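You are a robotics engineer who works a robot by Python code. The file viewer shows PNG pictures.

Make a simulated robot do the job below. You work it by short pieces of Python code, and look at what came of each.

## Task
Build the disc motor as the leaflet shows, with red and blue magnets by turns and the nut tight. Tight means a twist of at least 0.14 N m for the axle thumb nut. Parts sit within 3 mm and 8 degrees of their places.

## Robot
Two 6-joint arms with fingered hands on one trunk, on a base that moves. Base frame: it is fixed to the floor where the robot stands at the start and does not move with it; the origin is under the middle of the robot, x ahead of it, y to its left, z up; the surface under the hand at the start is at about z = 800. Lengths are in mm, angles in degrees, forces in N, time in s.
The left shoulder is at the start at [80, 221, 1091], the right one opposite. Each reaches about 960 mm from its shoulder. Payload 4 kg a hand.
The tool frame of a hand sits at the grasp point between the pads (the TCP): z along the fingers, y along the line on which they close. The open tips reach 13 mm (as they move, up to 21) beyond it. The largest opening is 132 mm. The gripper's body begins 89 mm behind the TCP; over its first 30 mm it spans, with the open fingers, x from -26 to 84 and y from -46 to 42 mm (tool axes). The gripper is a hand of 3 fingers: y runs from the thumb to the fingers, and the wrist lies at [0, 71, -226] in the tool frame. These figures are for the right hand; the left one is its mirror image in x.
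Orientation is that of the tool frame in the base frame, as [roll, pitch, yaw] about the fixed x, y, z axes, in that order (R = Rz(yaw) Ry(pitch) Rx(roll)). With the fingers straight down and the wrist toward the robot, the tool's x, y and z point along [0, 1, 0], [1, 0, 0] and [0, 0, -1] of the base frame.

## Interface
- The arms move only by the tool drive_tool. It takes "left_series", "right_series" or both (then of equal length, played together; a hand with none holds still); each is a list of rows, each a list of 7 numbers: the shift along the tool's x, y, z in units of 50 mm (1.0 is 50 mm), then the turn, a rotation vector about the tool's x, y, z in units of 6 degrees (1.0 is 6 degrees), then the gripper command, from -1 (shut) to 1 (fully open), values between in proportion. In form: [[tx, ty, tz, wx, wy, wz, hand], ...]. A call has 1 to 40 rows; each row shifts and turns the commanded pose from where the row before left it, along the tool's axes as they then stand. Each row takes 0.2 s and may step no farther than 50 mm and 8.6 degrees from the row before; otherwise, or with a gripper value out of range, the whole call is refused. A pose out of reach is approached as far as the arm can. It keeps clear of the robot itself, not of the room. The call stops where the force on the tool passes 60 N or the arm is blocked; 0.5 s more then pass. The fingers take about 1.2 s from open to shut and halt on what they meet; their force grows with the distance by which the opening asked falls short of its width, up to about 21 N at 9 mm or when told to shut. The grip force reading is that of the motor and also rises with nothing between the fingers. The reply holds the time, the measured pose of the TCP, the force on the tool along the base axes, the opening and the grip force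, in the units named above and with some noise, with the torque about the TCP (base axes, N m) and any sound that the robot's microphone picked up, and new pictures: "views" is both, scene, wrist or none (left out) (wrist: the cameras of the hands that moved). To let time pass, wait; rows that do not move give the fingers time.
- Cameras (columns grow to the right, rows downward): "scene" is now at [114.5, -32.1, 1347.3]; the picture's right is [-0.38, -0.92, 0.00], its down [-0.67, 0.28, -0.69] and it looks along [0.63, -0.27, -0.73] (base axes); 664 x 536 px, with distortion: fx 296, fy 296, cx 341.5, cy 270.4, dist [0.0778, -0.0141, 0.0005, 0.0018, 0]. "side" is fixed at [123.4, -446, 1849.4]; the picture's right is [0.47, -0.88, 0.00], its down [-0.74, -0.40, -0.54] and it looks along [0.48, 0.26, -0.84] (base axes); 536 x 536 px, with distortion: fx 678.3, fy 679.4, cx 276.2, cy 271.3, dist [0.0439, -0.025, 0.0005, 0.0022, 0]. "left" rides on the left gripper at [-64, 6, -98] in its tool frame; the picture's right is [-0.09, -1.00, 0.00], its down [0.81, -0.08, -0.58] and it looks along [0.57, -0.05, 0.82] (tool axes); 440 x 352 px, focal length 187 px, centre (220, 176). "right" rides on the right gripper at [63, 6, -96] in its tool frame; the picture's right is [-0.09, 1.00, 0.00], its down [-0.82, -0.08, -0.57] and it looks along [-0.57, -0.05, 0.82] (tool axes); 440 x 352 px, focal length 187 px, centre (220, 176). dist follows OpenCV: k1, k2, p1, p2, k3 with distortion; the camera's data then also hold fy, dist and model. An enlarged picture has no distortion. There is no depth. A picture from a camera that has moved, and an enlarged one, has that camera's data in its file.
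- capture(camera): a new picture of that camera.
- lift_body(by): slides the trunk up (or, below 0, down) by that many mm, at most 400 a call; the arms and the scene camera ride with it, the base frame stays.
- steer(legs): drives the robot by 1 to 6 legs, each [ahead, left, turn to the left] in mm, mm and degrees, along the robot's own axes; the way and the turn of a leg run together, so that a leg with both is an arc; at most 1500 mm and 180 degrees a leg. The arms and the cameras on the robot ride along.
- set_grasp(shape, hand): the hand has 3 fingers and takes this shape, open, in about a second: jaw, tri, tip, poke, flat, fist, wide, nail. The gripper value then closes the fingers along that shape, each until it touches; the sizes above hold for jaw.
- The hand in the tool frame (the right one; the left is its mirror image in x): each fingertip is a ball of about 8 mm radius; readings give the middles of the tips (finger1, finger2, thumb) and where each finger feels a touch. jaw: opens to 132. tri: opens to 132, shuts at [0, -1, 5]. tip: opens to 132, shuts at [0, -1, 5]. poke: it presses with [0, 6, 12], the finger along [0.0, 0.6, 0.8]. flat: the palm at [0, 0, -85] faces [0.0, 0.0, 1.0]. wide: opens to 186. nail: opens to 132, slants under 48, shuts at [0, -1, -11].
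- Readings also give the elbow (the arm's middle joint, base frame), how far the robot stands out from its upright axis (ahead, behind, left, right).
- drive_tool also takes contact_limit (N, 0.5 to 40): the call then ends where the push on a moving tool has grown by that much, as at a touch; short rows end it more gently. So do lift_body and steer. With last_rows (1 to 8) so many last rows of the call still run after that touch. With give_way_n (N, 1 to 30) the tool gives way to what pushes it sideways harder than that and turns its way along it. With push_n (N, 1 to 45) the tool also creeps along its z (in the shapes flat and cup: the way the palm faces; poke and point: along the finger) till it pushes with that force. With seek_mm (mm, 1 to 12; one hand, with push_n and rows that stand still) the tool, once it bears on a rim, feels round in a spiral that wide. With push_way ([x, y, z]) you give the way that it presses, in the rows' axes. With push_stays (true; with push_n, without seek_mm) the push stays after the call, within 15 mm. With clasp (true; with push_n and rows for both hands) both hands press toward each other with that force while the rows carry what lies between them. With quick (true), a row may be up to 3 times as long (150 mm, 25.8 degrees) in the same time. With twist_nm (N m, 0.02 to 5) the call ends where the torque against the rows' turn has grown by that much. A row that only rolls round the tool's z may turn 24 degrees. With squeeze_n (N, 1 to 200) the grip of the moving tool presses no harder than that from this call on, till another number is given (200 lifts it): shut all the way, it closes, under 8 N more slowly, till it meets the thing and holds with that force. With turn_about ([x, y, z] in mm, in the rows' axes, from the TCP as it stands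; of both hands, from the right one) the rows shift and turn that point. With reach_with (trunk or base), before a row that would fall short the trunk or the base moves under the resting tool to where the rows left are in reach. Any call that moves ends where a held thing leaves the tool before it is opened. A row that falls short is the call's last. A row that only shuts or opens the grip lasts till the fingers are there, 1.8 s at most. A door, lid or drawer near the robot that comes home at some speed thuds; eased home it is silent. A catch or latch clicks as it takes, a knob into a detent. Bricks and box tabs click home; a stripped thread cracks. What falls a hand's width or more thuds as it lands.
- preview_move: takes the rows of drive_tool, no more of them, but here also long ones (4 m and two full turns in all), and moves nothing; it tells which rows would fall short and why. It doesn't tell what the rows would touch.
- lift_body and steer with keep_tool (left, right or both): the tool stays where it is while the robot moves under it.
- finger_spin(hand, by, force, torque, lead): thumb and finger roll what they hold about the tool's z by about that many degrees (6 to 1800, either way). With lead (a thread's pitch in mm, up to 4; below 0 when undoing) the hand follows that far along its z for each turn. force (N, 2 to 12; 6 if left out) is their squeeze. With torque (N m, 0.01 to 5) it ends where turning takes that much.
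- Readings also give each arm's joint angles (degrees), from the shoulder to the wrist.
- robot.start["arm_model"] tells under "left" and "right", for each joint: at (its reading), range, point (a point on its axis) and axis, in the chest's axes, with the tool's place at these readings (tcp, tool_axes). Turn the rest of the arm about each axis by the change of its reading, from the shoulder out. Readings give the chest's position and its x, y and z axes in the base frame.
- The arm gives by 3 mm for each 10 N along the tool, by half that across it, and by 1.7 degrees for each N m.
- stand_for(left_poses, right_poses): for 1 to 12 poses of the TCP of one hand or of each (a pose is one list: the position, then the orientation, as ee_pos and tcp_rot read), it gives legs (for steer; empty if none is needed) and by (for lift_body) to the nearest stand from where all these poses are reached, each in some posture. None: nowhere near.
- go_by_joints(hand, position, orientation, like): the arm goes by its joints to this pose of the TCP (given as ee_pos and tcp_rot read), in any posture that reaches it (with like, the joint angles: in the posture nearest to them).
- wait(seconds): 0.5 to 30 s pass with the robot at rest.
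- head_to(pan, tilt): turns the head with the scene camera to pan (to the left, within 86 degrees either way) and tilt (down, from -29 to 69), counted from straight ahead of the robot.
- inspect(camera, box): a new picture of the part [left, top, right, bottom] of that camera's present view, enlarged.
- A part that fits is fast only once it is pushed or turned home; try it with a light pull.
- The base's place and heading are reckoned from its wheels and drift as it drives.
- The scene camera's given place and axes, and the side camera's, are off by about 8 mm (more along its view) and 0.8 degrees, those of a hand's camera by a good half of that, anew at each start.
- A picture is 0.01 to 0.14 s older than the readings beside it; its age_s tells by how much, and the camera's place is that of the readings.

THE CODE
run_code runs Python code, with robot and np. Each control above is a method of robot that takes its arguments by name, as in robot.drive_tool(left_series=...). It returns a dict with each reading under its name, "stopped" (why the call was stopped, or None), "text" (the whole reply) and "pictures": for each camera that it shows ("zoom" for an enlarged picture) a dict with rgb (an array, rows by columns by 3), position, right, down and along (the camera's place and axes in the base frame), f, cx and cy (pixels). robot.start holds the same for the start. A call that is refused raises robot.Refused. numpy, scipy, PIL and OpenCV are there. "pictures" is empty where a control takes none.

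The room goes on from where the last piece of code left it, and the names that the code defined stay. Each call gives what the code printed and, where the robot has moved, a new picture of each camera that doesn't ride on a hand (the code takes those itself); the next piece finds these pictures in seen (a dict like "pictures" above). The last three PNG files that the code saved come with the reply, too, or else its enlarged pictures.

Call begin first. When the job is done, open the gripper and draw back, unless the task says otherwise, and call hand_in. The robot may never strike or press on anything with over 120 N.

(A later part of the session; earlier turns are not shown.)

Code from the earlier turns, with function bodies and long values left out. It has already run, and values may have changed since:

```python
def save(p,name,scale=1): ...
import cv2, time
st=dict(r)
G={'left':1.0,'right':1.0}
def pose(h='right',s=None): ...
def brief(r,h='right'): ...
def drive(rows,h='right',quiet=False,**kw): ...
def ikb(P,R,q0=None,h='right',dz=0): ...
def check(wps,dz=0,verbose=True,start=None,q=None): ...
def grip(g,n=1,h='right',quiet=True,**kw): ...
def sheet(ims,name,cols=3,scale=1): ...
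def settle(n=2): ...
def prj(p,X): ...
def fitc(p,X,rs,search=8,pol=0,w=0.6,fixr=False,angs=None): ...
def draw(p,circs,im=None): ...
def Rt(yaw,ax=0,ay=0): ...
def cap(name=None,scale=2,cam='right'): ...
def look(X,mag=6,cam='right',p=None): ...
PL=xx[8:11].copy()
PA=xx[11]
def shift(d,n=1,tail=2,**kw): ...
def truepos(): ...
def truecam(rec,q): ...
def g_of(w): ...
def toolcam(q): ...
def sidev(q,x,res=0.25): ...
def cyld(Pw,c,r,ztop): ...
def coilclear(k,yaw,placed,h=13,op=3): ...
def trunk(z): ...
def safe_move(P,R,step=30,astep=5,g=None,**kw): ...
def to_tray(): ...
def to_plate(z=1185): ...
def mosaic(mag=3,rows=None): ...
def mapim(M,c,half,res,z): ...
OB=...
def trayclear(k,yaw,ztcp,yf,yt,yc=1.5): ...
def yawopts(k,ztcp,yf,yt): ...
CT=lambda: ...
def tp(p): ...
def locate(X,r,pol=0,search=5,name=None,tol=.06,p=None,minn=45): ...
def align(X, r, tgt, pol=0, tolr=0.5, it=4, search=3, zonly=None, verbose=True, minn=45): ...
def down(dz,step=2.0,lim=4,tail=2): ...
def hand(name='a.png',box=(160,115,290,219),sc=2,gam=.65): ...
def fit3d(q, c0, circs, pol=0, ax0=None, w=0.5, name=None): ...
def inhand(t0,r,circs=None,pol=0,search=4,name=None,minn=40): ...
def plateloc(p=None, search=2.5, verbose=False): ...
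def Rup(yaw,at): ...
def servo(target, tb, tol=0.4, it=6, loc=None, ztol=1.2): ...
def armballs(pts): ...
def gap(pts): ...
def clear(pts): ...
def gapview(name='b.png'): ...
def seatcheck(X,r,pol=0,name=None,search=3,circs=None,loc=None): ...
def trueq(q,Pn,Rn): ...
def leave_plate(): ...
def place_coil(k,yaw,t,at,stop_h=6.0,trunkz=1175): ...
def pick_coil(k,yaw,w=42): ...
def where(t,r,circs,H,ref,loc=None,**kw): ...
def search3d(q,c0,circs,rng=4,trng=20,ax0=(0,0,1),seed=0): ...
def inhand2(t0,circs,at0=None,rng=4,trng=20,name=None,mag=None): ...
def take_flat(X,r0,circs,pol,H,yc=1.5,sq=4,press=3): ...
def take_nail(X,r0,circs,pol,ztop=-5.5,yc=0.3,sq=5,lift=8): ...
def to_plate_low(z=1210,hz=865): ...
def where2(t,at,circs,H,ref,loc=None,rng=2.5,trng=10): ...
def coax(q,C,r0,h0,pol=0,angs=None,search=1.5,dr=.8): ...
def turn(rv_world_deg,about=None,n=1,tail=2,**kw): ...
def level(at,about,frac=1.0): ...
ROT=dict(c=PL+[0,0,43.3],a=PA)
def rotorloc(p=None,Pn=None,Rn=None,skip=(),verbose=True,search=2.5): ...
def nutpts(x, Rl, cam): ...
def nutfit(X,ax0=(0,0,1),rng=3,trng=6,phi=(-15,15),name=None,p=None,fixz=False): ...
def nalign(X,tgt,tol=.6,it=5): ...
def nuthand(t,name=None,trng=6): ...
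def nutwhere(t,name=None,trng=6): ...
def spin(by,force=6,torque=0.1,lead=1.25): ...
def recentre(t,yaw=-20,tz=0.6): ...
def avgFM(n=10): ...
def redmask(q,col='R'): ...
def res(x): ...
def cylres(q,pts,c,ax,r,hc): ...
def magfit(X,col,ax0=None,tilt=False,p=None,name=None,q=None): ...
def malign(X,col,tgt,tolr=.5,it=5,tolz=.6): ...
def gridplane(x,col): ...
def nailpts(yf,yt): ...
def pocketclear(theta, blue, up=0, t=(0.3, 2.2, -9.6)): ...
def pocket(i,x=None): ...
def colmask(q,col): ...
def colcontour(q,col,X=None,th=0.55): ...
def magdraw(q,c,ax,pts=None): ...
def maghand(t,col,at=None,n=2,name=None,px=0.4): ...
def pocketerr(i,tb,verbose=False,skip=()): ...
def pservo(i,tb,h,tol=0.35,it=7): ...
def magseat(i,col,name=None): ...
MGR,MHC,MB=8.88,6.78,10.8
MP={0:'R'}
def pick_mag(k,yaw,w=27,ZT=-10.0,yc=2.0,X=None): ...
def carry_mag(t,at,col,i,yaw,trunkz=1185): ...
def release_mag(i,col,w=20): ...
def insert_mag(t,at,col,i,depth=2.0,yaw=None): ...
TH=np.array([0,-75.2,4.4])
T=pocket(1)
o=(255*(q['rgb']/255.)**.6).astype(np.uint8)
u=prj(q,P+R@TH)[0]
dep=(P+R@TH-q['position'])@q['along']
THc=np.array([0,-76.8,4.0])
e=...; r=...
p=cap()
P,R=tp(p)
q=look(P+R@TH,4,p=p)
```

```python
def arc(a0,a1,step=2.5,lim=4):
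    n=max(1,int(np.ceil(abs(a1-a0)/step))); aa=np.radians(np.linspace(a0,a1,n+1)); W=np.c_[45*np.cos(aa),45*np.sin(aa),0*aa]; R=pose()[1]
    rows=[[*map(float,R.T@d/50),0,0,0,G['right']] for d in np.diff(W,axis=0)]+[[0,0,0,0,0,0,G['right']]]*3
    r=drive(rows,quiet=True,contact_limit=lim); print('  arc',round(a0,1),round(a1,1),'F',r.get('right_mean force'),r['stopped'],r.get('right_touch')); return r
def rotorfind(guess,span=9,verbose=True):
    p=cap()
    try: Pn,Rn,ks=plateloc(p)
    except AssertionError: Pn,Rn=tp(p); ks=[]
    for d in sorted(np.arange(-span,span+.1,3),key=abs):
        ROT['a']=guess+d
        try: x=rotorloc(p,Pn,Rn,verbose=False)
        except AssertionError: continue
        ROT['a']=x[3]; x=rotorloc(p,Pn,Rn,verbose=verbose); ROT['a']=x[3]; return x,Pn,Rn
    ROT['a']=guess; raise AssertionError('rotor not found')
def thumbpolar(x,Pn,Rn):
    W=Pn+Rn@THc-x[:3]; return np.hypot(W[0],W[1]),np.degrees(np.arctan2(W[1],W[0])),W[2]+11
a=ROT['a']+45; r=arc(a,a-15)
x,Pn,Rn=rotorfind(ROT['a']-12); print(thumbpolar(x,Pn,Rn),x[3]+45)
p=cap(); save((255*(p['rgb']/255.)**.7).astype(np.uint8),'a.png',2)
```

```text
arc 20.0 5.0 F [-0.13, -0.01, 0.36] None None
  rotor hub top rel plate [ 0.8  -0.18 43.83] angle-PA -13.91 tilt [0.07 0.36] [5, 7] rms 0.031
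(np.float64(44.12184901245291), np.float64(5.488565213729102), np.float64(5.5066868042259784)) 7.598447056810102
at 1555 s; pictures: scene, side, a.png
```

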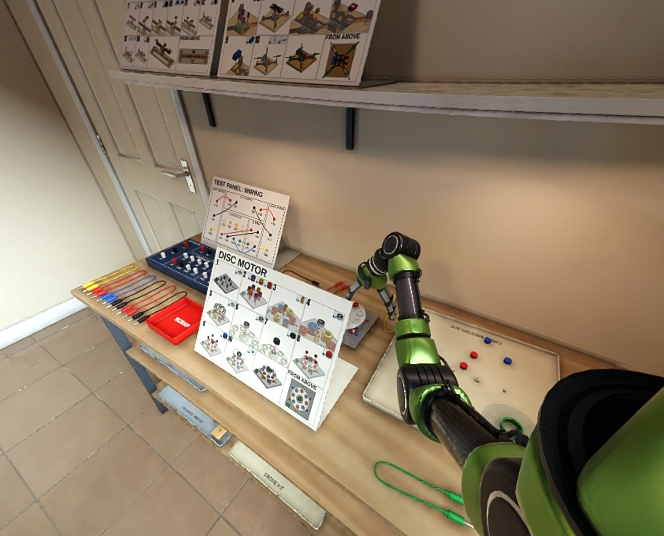

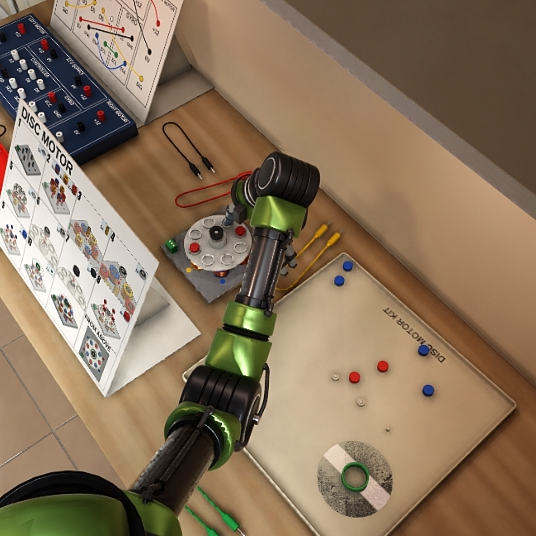

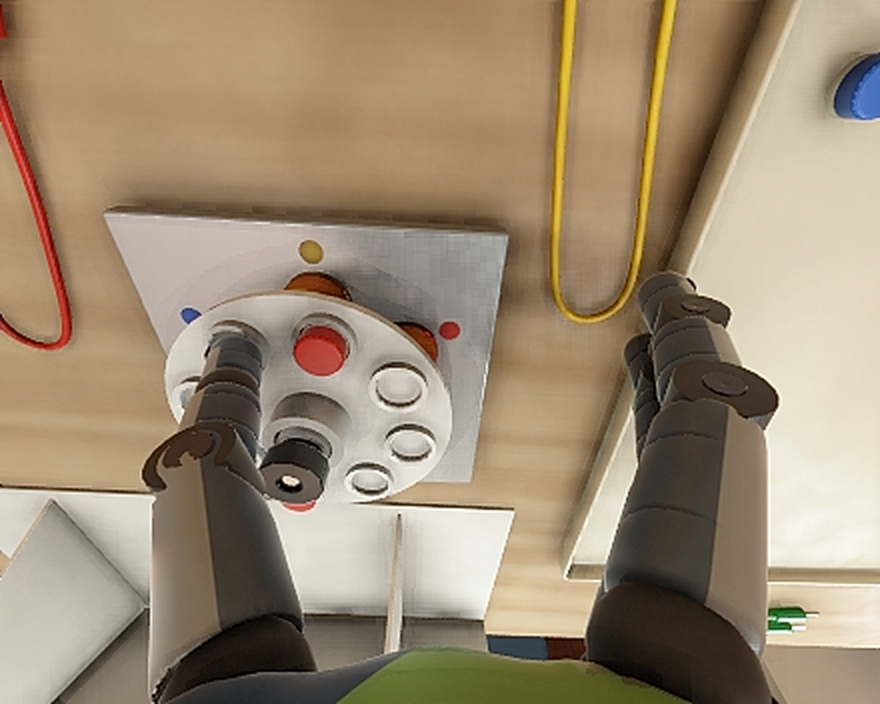

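```python
shift([0.6,0,0.7]); 
for a0,a1 in ((5.5,-20),(-20,-45),(-45,-71)):
    r=arc(a0,a1); assert not r['stopped']
r=arc(-71,-68.5); r=shift([0,0,45],n=9)
safe_move([700,-15,905],Rt(-15),step=15); settle(3)
x,Pn,Rn=rotorfind(PA-90); p=cap(); save((255*(p['rgb']/255.)**.7).astype(np.uint8),'a.png',2)
for i in MP: L=magseat(i,MP[i])
```

```text
arc 5.5 -20 F [0.06, 0.2, 0.23] None None
  arc -20 -45 F [-0.34, 0.34, 0.22] None [None, None, [0.5, -72.4, 11.9]]
  arc -45 -71 F [0.18, 0.17, 0.27] None None
  arc -71 -68.5 F [0.16, -0.13, 0.15] None None
  rotor hub top rel plate [ 0.12 -0.21 43.68] angle-PA -82.78 tilt [ 0.02 -0.02] [0, 1, 2, 3, 4, 5, 6, 7] rms 0.036
  seat 0 R top rel rim [-0.44 -0.19  6.61] free fit [-0.29 -0.13  6.61] tilt [2.03 1.11] 244 285 rotor -82.8 ['Yf', 'Bl', 'Rr']
  seat 4 R top rel rim [-0.34  0.3   6.53] free fit [-0.36  0.28  6.55] tilt [-0.41 -0.16] 243 271 rotor -82.8 ['Yf', 'Bl', 'Rr']
at 1571 s; pictures: scene, side, a.png
```

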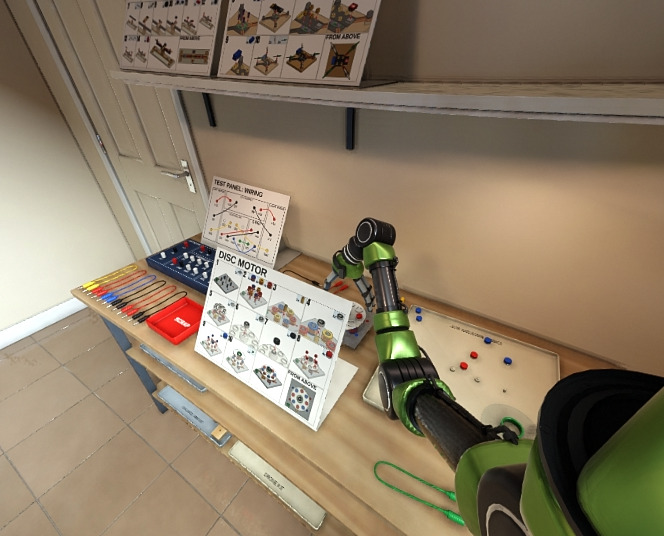

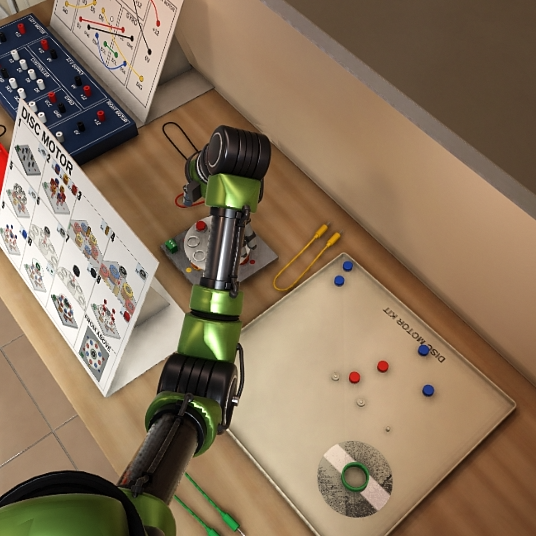

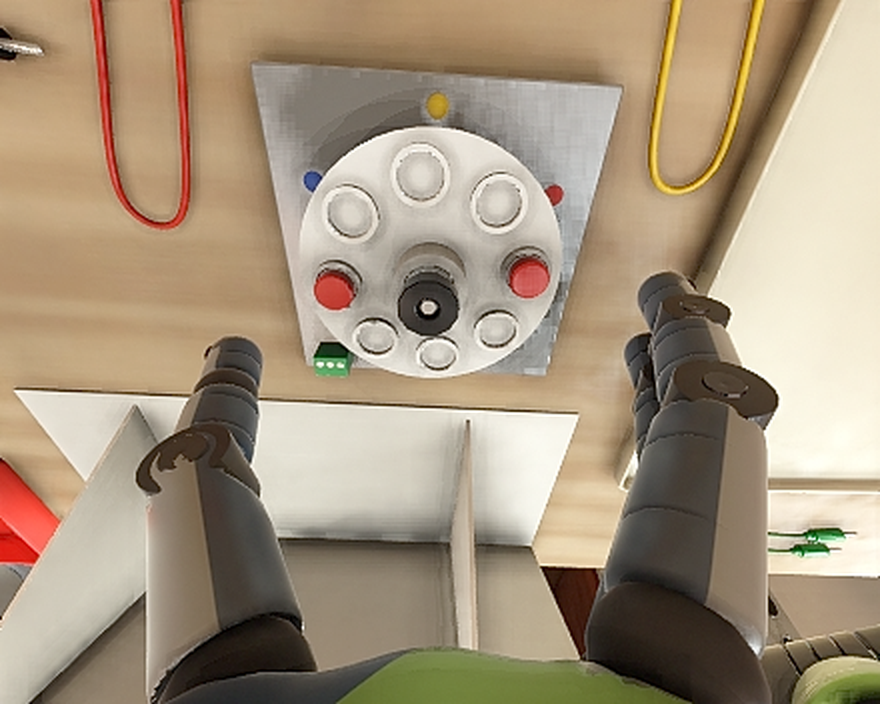

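```python
ROT['c']=PL+[0.12,-0.2,43.7]
to_tray()
t,at=pick_mag('magR4',-40,ZT=-11.0)
def carry_mag(t,at,col,i,yaw,trunkz=1185):
    P,R=pose(); safe_move([P[0],P[1],850],R,step=7)
    safe_move([690,-150,880],Rt(-20),step=9,astep=2); trunk(trunkz)
    T=pocket(i); R=Rt(yaw); tb=np.array([0.1,2.1,0.0])
    o=check([([T[0],T[1]-25,890],R),(T+[0,0,25]-R@tb,R),(T+[0,0,-4]-R@tb,R)])
    q,e,pts=ikb(T+[0,0,25],R,np.array(st['right_joint angles'])); print('gap',gap(pts),'pocket clear',pocketclear((yaw-(ROT['a']+45*i))%360,col=='B',2))
    safe_move([T[0],T[1]-25,890],R,step=8,astep=2); safe_move([*(T-R@tb)[:2],884],R,step=6); settle(2)
    t,at,L=maghand(t,col,at,px=t[0],n=2); tb=t-MB*at
    e=pocketerr(i,tb); r=shift(np.array([0,0,12])-e,n=8); assert not r['stopped']
    t,at,L=maghand(t,col,at,px=t[0],n=2,name='b.png'); brief(r); return t,at
t,at=carry_mag(t,at,'R',2,-5,trunkz=1200)
```

```text
tool [-0.93 -0.64 18.26] n 289 309 d [0.97 2.63 0.  ] z 816.0
  tool [-0.01  2.66 17.88] n 294 314 d [-0.42 -0.5   0.  ] z 815.1
  down 25.37627970375149 went 25.0 F [0.0, -0.6, -0.7] stop None
  tool [-0.36  2.46 -6.57] n 324 378 d [-0.58 -0.14 -4.42] z 815.4
  tool [  0.67   1.44 -11.61] n 343 394 d [0.87 0.01 0.6 ] z 817.0
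  tool [  0.33   2.23 -11.18] n 342 391 d [ 0.1  -0.39  0.18] z 816.0
  tips [[12.1, 12.9, -11.4], [-12.2, 12.5, -9.9], [0.2, -12.7, -13.0]] 5.0 [[6.5, 7.8, -8.6], [-7.3, 8.4, -7.4], [1.0, -6.8, -11.9]]
  mag in hand [  0.3    2.8  -11.59] tilt [0.79 4.78] 238 437
  F [0.5, 0.3, -0.3] None
  mag in hand [  0.25   2.75 -11.57] tilt [0.4  3.87] 231 519
{'err': 0.0, 'leaf': 111.0, 'hand': 178.1, 'shelf': 254.4, 'elbz': 956.4, 'marg': 12.1, 'wall': 116.8} [ 24.  49.   0.  60.  37. -93. 118.]
gap 77.13052961563332 pocket clear 12.145229172845347
  mag in hand [  0.52   2.22 -11.47] tilt [2.42 1.99] 174 478
  bottom rel rim [-0.83 -0.38 38.6 ] rotor -82.8 ['Yf', 'Bl']
  mag in hand [  0.54   2.33 -11.5 ] tilt [0.97 1.96] 200 460
t 1609.2 pos [746.5, -18.4, 857.8] rot [-180.0, -0.1, -4.9] F [0.5, -0.2, -0.1] M [-0.01, -0.01, -0.03] w 8.2 gf 4.8 stop None
   > right_touch: [[7.7, 7.9, -7.4], [-6.7, 8.0, -6.3], [0.8, -6.1, -10.6]]
at 1609 s; pictures: scene, side, a.png, b.png
```

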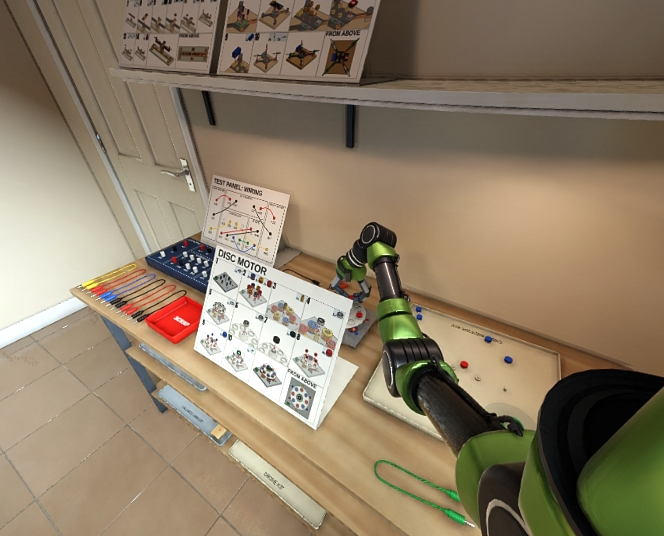

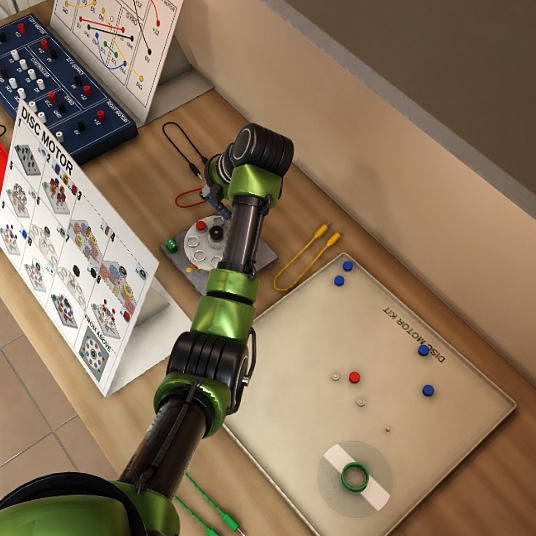

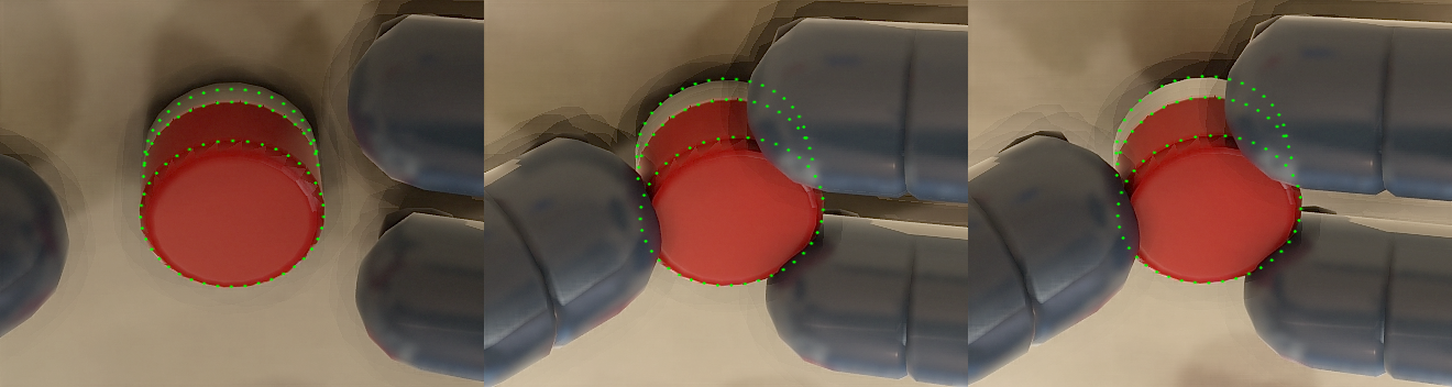

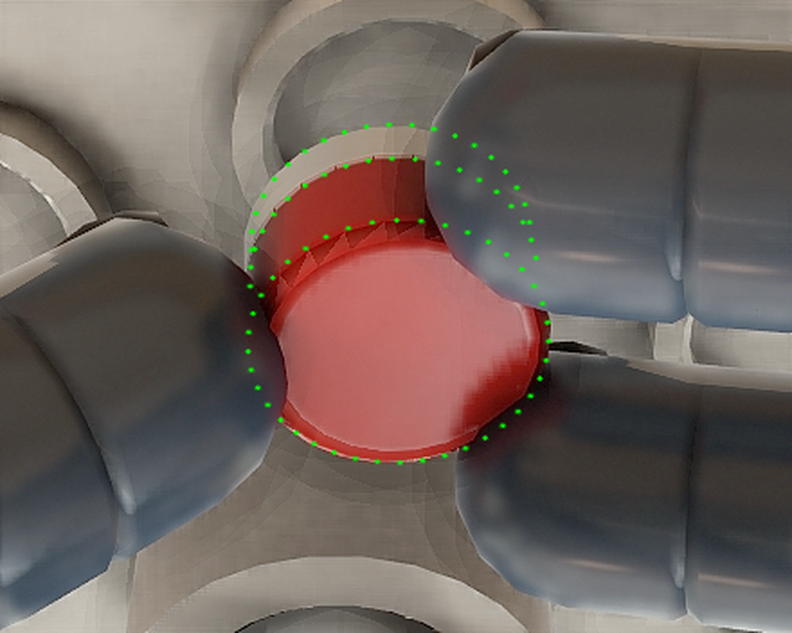

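```python
e,F=insert_mag(t,at,'R',2,depth=1.7); brief(st)
if e[2]<-1.2 and np.linalg.norm(e[:2])<1.0: release_mag(2,'R')
```

```text
bottom rel rim [ 0.15  0.95 11.9 ] rotor -82.8 ['Yf', 'Bl']
  mag in hand [  0.57   2.33 -11.55] tilt [0.41 1.49] 200 441
  bottom rel rim [-0.14 -0.56  4.26] rotor -82.8 ['Yf', 'Bl']
  bottom rel rim [ 0.68 -0.78  1.11] rotor -82.8 ['Yf', 'Bl']
  bottom rel rim [0.24 0.16 2.46] rotor -82.8 ['Yf', 'Bl']
  mag in hand [  0.48   2.36 -11.4 ] tilt [0.49 2.21] 211 474
  bottom rel rim [-0.23  0.51  0.9 ] rotor -82.7 ['Yf', 'Bl']
  step 0 F [-0.2  -0.12 -0.38]
  mag in hand [  0.44   2.38 -11.34] tilt [0.44 2.63] 215 488
  bottom rel rim [-0.48  0.66 -0.55] rotor -82.8 ['Yf', 'Bl']
  step 1 F [ 0.2  -0.07 -0.3 ]
  mag in hand [  0.55   2.4  -11.51] tilt [0.1  2.49] 197 454
  bottom rel rim [ 0.23 -0.21 -1.28] rotor -82.2 ['Yf', 'Bl']
  step 2 F [ 0.15  0.08 -0.13]
  mag in hand [  0.43   2.48 -11.27] tilt [0.39 4.09] 215 498
  bottom rel rim [-0.07 -0.34 -2.2 ] rotor -82.4 ['Yf', 'Bl']
  step 3 F [-0.06 -0.26 -0.06]
t 1615.3 pos [745.4, -20.2, 844.3] rot [-180.0, -0.1, -4.9] F [0.2, -0.1, 0.2] M [-0.02, 0.0, 0.01] w 8.2 gf 5.1 stop None
   > right_touch: [[6.9, 8.2, -6.9], [-6.7, 7.6, -6.4], [1.6, -6.2, -10.8]]
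  F [1.7, 0.4, 0.0]
  seat 2 R top rel rim [-0.12 -0.21  7.14] free fit [-0.13 -0.19  7.19] tilt [-0.46  0.39] 281 310 rotor -82.8 ['Yf', 'Bl']
at 1621 s; pictures: scene, side, a.png, b.png
```

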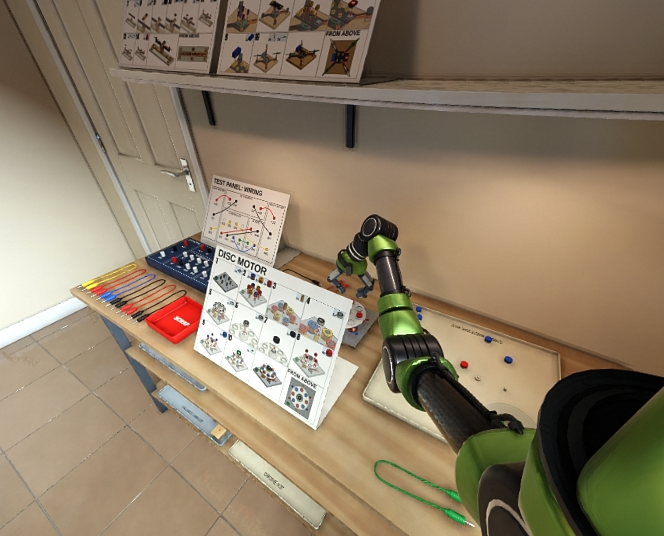

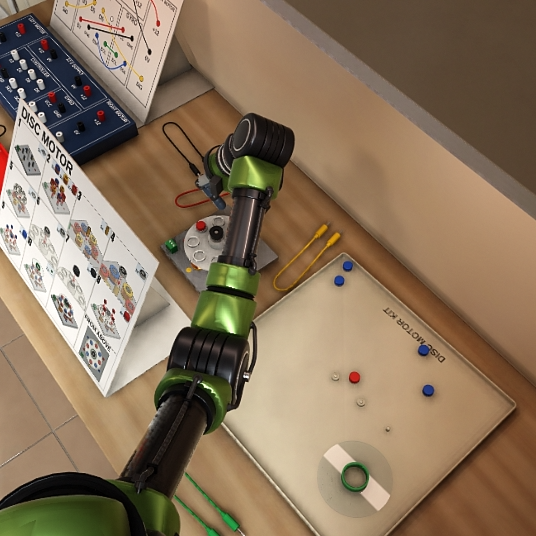

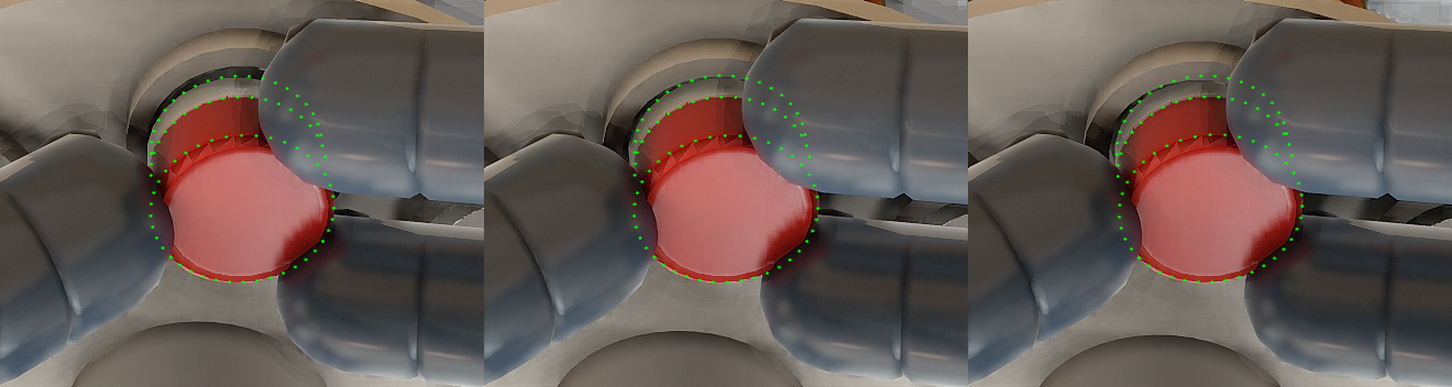

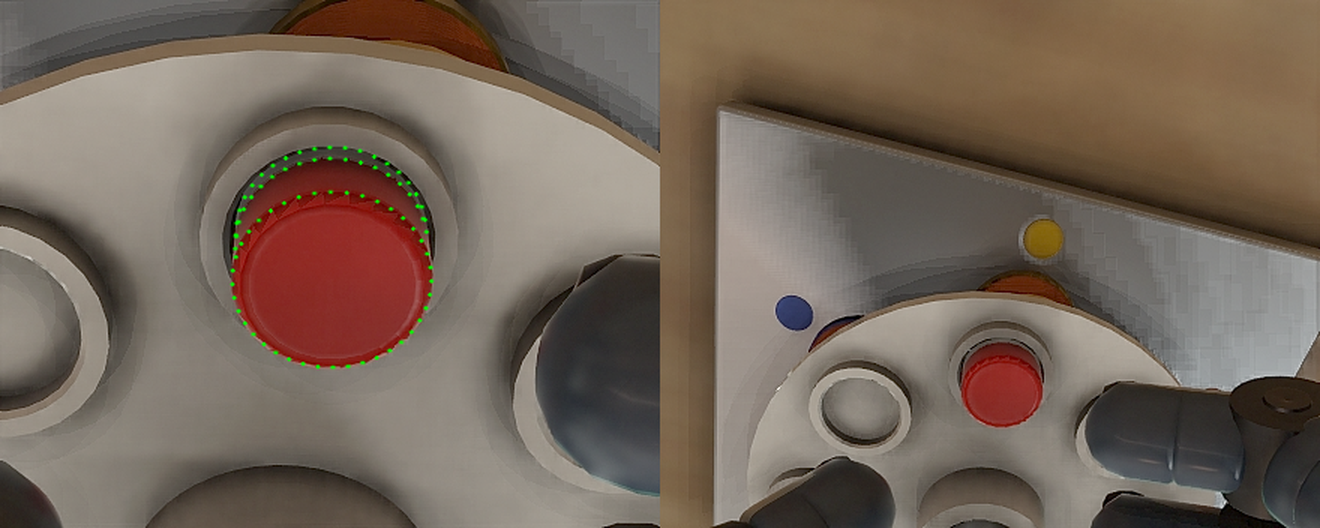

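```python
to_tray(); grip(g_of(27),1)
VW=[]
for d in ([0,0,0],[25,-22,0]):
    safe_move(np.array([585,-335,850])+d,Rt(-50),step=20); settle(3); p=cap()
    VW.append((look([579,-312,810],6,p=p),look([558,-368,810],6,p=p),look([590,-340,812],6,p=p)))
    L=magfit([590,-340,816],'R',p=p); print(L['c'])
sheet([(255*(q['rgb']/255.)**.8).astype(np.uint8) for v in VW for q in v],'a.png',3,1.2)
save((255*(p['rgb']/255.)**.8).astype(np.uint8),'b.png',2)
```

```text
[ 588.63 -338.67  814.22]
[ 587.98 -339.49  816.67]
at 1633 s; pictures: scene, side, a.png, b.png
```

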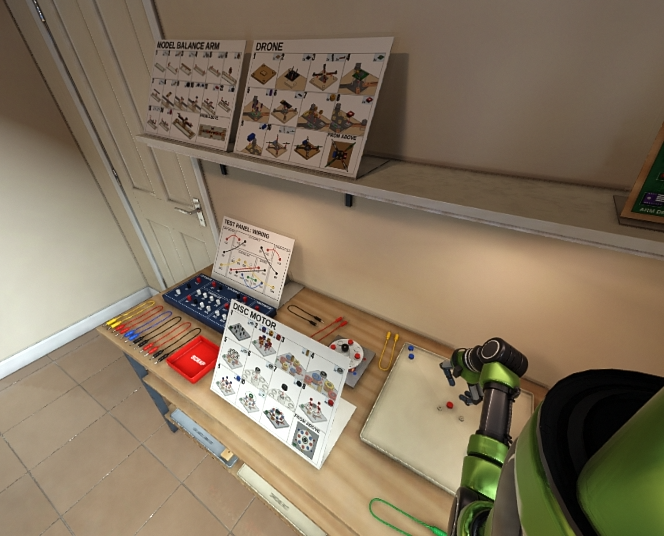

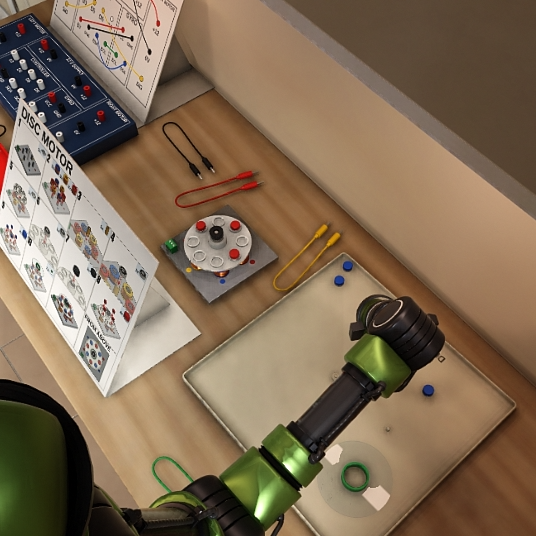

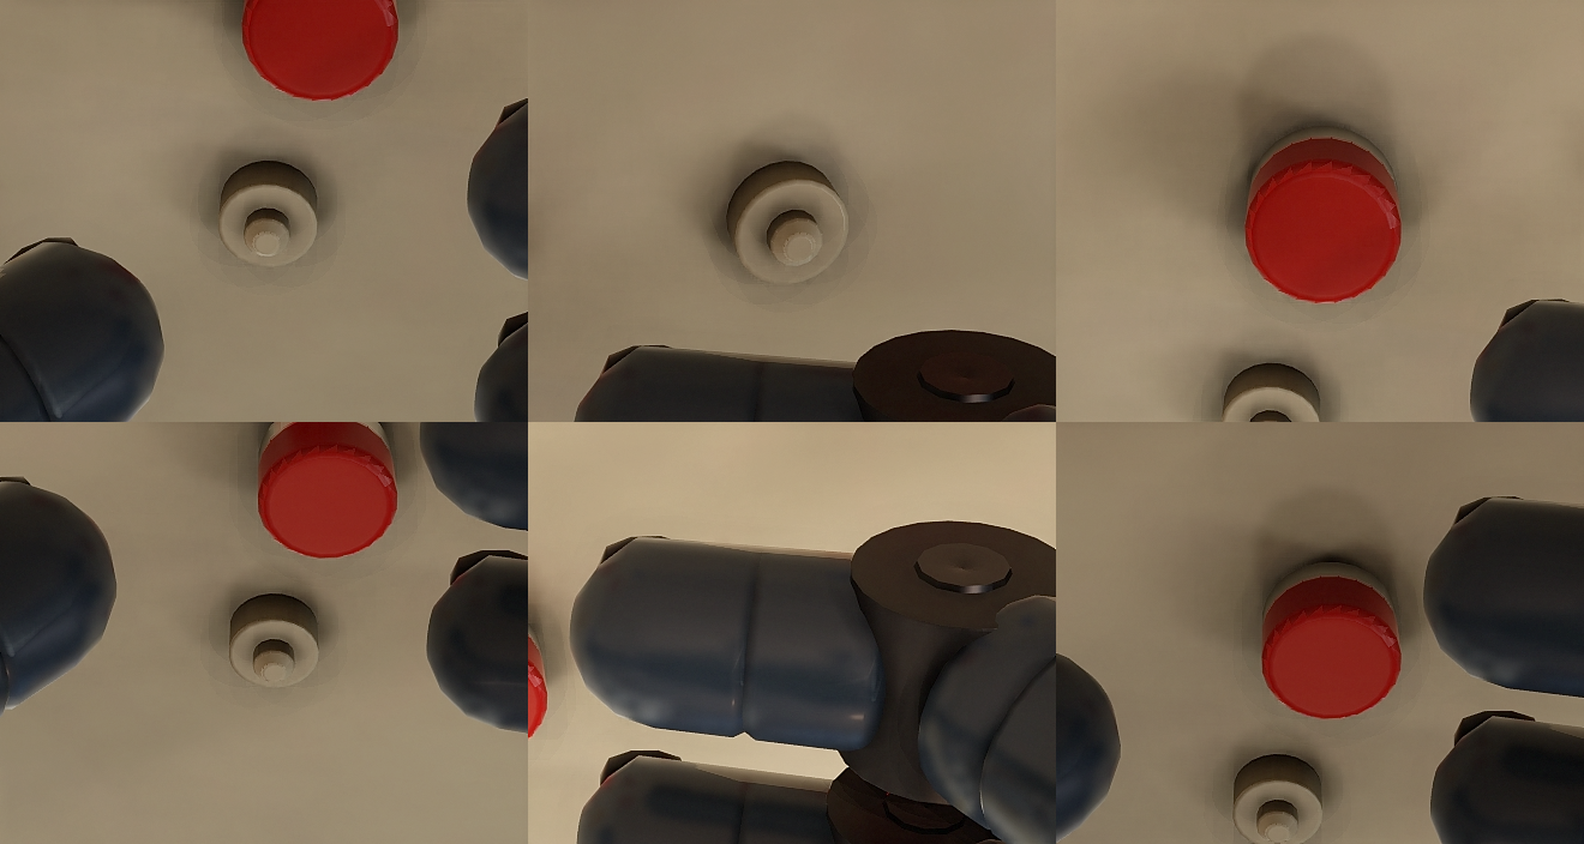

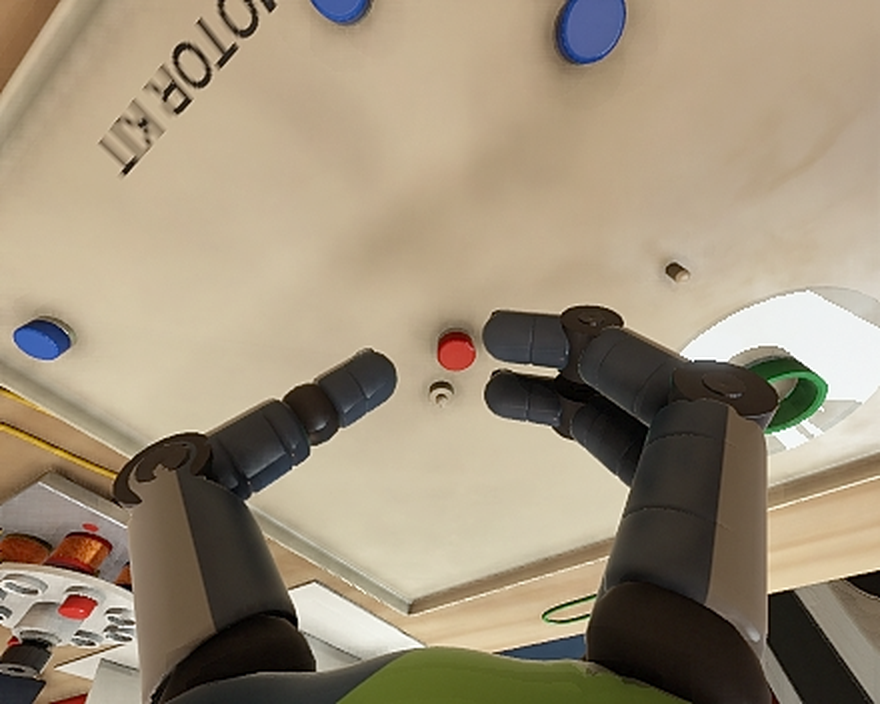

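```python
ims=[]
for q,X,rs in ((VW[0][0],[579,-312,811.4],np.arange(5.5,7.5,.2)),(VW[1][0],[579,-312,811.4],np.arange(5.5,7.5,.2)),(VW[0][1],[558,-368,811.4],np.arange(5.5,7.5,.2))):
    f=fitc(q,np.array(X),rs,4,0); print(f['c'],f['r'],f['n'])
    c=f['c']; ims.append(draw(q,[(c,f['r']),(c-[0,0,6],f['r']),(c+[0,0,5],2.7)]))
sheet(ims,'a.png',3,1.2)
```

```text
[ 577.6  -311.18  811.4 ] 6.231849744475334 117
[ 576.09 -310.57  811.4 ] 6.31436754559002 115
[ 556.8  -366.31  811.4 ] 6.347205615235588 110
at 1633 s; pictures: a.png
```

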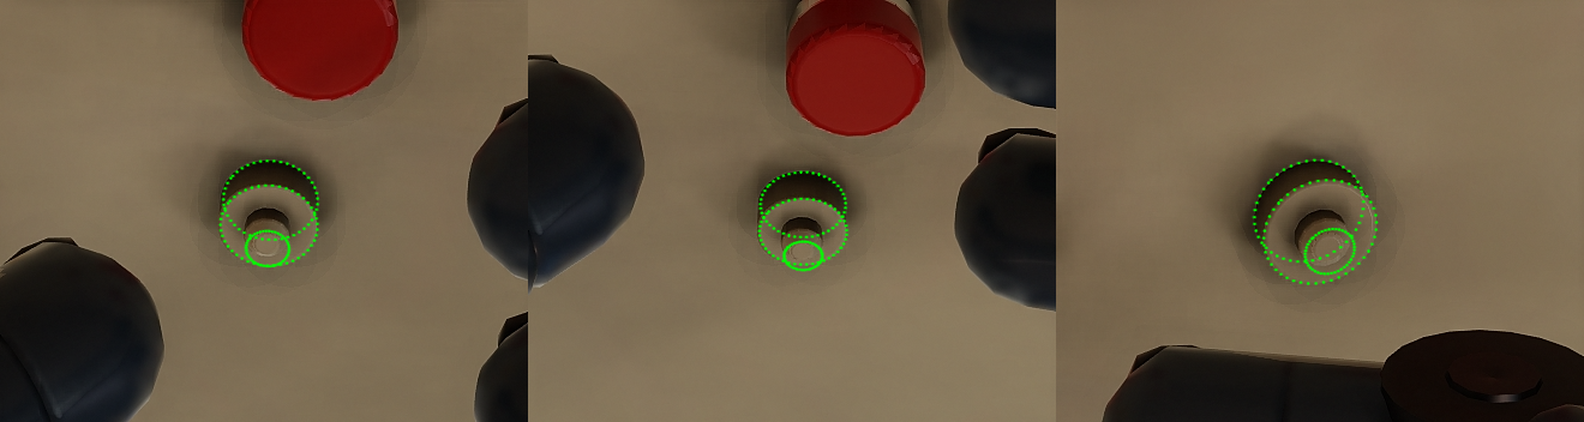

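```python
OB['peg1']=[577.3,-311.0,6.3,6]; OB['pin1']=[577.3,-311.0,2.8,10.5]; OB['peg2']=[556.8,-366.3,6.3,6]; OB['pin2']=[556.8,-366.3,2.8,10.5]; OB['magR3'][:2]=[588.6,-339.0]
for k in OB:
    if k.startswith('mag'): OB[k][3]=11.5
for yaw in range(-95,10,5): print(yaw,[round(float(trayclear('magR3',yaw,805,y,y,2.0)),1) for y in (13,17,20.5)],end='; ')
print(); yawopts('magR3',805,20.5,20.5)
```

```text
-95 [1.5, 1.3, 1.9]; -90 [2.2, 2.6, 3.6]; -85 [3.2, 2.7, 2.2]; -80 [1.7, 0.7, -0.1]; -75 [0.7, -0.9, -1.8]; -70 [0.5, -1.6, -2.6]; -65 [1.0, -1.4, -2.5]; -60 [2.1, -0.3, -1.6]; -55 [3.8, 1.6, 0.2]; -50 [5.9, 4.0, 2.8]; -45 [4.3, 2.2, 0.8]; -40 [2.5, 0.1, -1.3]; -35 [1.2, -1.2, -2.4]; -30 [0.5, -1.6, -2.6]; -25 [0.6, -1.2, -2.1]; -20 [1.4, 0.2, -0.6]; -15 [2.9, 2.1, 1.6]; -10 [4.9, 3.3, 2.5]; -5 [3.8, 2.0, 0.8]; 0 [2.9, 0.9, -0.6]; 5 [1.8, -0.1, -1.8]; 
magR3 [(-90, 3.5, 163), (-80, -0.2, 169), (-70, -2.7, 165), (-60, -1.8, 158), (-50, 2.6, 153), (-40, -1.4, 150), (-30, -2.7, 151), (-20, -0.7, 152), (-10, 2.5, 150), (0, -0.4, 151)]
at 1633 s; pictures: none, as the robot has not moved
```

```python
t,at=pick_mag('magR3',-50,w=24,ZT=-11.0)
t,at=carry_mag(t,at,'R',6,-22,trunkz=1178)
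```

```text
tool [ 0.58 -0.73 18.37] n 289 313 d [2.47 1.32 0.  ] z 816.0
  tool [-0.39  1.95 19.04] n 291 311 d [-0.21  0.34  0.  ] z 815.1
  down 26.538823361573325 went 27.7 F [-0.9, -0.2, -0.2] stop None
  tool [ 0.13  2.17 -8.27] n 317 387 d [-0.06 -0.21 -2.73] z 815.7
  tool [ -0.54   2.49 -10.84] n 327 390 d [-0.72  0.1  -0.16] z 816.1
  tool [ -0.29   1.99 -11.39] n 340 396 d [-0.18  0.23  0.39] z 816.7
  tips [[11.2, 12.1, -10.3], [-12.9, 12.5, -10.4], [-0.6, -13.7, -12.2]] 5.3 [[6.6, 5.7, -8.0], [-7.0, 9.0, -7.5], [-1.1, -7.5, -12.2]]
  mag in hand [ -0.15   2.23 -12.01] tilt [0.77 3.32] 218 546
  F [-0.3, 1.0, 0.0] None
  mag in hand [ -0.21   2.17 -11.7 ] tilt [2.18 3.39] 228 438
{'err': 0.0, 'leaf': 71.0, 'hand': 92.8, 'shelf': 260.5, 'elbz': 899.5, 'marg': 9.2, 'wall': 156.1} [ 18.  36.   0.  89.  28. -95. 143.]
gap 36.67684724237763 pocket clear 11.247548496669957
  mag in hand [ -0.43   2.16 -11.21] tilt [1.25 3.14] 199 418
  bottom rel rim [-0.2   0.02 39.33] rotor -82.9 []
  mag in hand [ -0.54   2.21 -11.11] tilt [1.2  3.44] 191 512
t 1662.7 pos [659.8, 3.6, 857.3] rot [-179.7, 0.0, -22.4] F [-0.1, -0.5, 0.0] M [-0.04, 0.03, 0.03] w 8.6 gf 2.9 stop None
   > right_touch: [[6.7, 6.5, -8.2], [-6.4, 8.7, -7.8], [-0.9, -6.5, -10.7]]
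at 1663 s; pictures: scene, side, a.png, b.png
```

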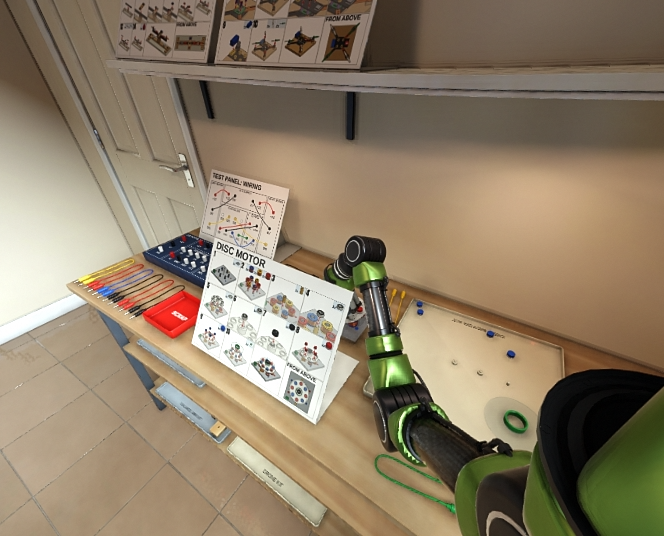

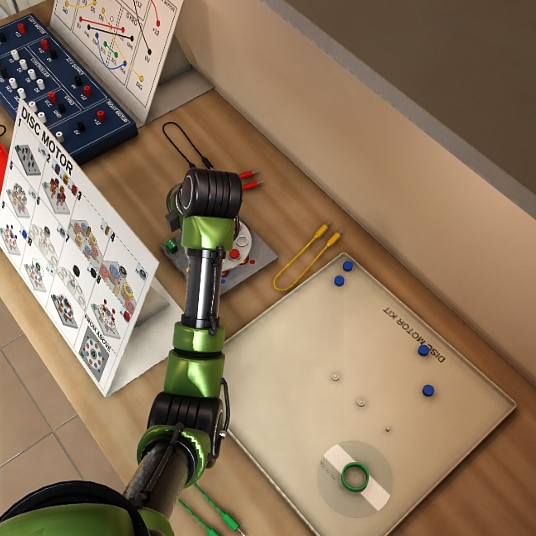

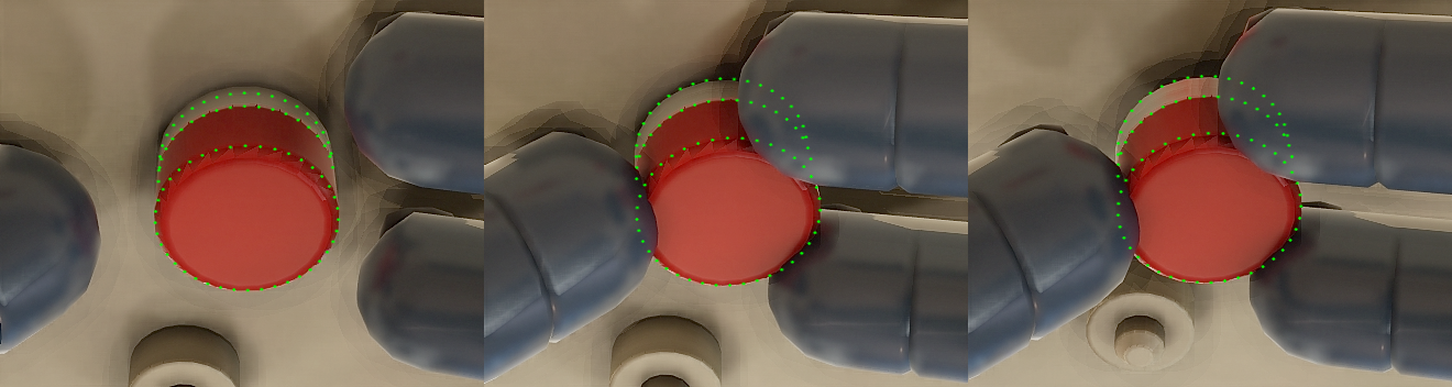

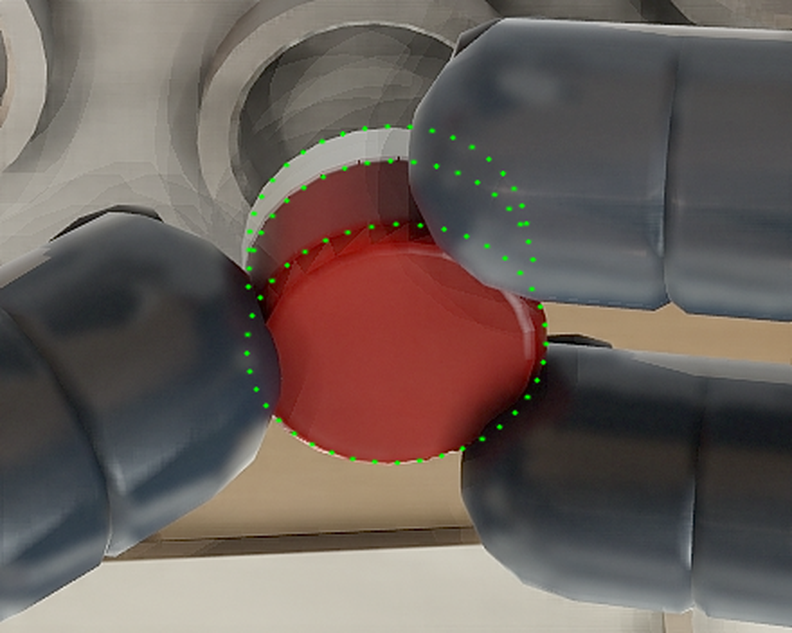

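```python
e,F=insert_mag(t,at,'R',6,depth=1.7); brief(st)
if e[2]<-1.2 and np.linalg.norm(e[:2])<1.0: release_mag(6,'R')
```

```text
bottom rel rim [-1.32 -0.32 12.03] rotor -82.9 []
  mag in hand [ -0.53   2.23 -11.15] tilt [1.   3.08] 204 555
  bottom rel rim [ 0.86 -0.66  3.21] rotor -83.0 []
  bottom rel rim [0.26 0.17 1.49] rotor -82.9 []
  mag in hand [ -0.54   2.25 -11.16] tilt [0.98 3.08] 211 526
  bottom rel rim [-0.17 -0.03  0.76] rotor -82.9 []
  step 0 F [-0.09 -0.09 -0.21]
  mag in hand [ -0.7    2.28 -10.87] tilt [1.41 4.8 ] 195 421
  bottom rel rim [-0.22  0.13 -0.89] rotor -82.9 []
  step 1 F [ 0.43  0.1  -0.1 ]
  mag in hand [ -0.68   2.32 -10.99] tilt [1.35 4.76] 210 590
  bottom rel rim [-0.23  0.31 -1.92] rotor -82.6 []
  step 2 F [-0.13  0.02  0.1 ]
t 1667.9 pos [660.5, 4.4, 844.5] rot [177.2, -0.8, -22.5] F [0.3, 0.5, 0.6] M [0.03, -0.01, -0.01] w 8.6 gf 3.4 stop None
   > right_touch: [[6.9, 7.6, -8.0], [-7.0, 8.0, -6.8], [-1.1, -7.2, -10.6]]
  F [0.4, 0.6, -0.1]
  seat 6 R top rel rim [-0.16  0.29  6.41] free fit [-0.18  0.32  6.49] tilt [-0.8   0.68] 263 336 rotor -82.4 []
at 1674 s; pictures: scene, side, a.png, b.png
```

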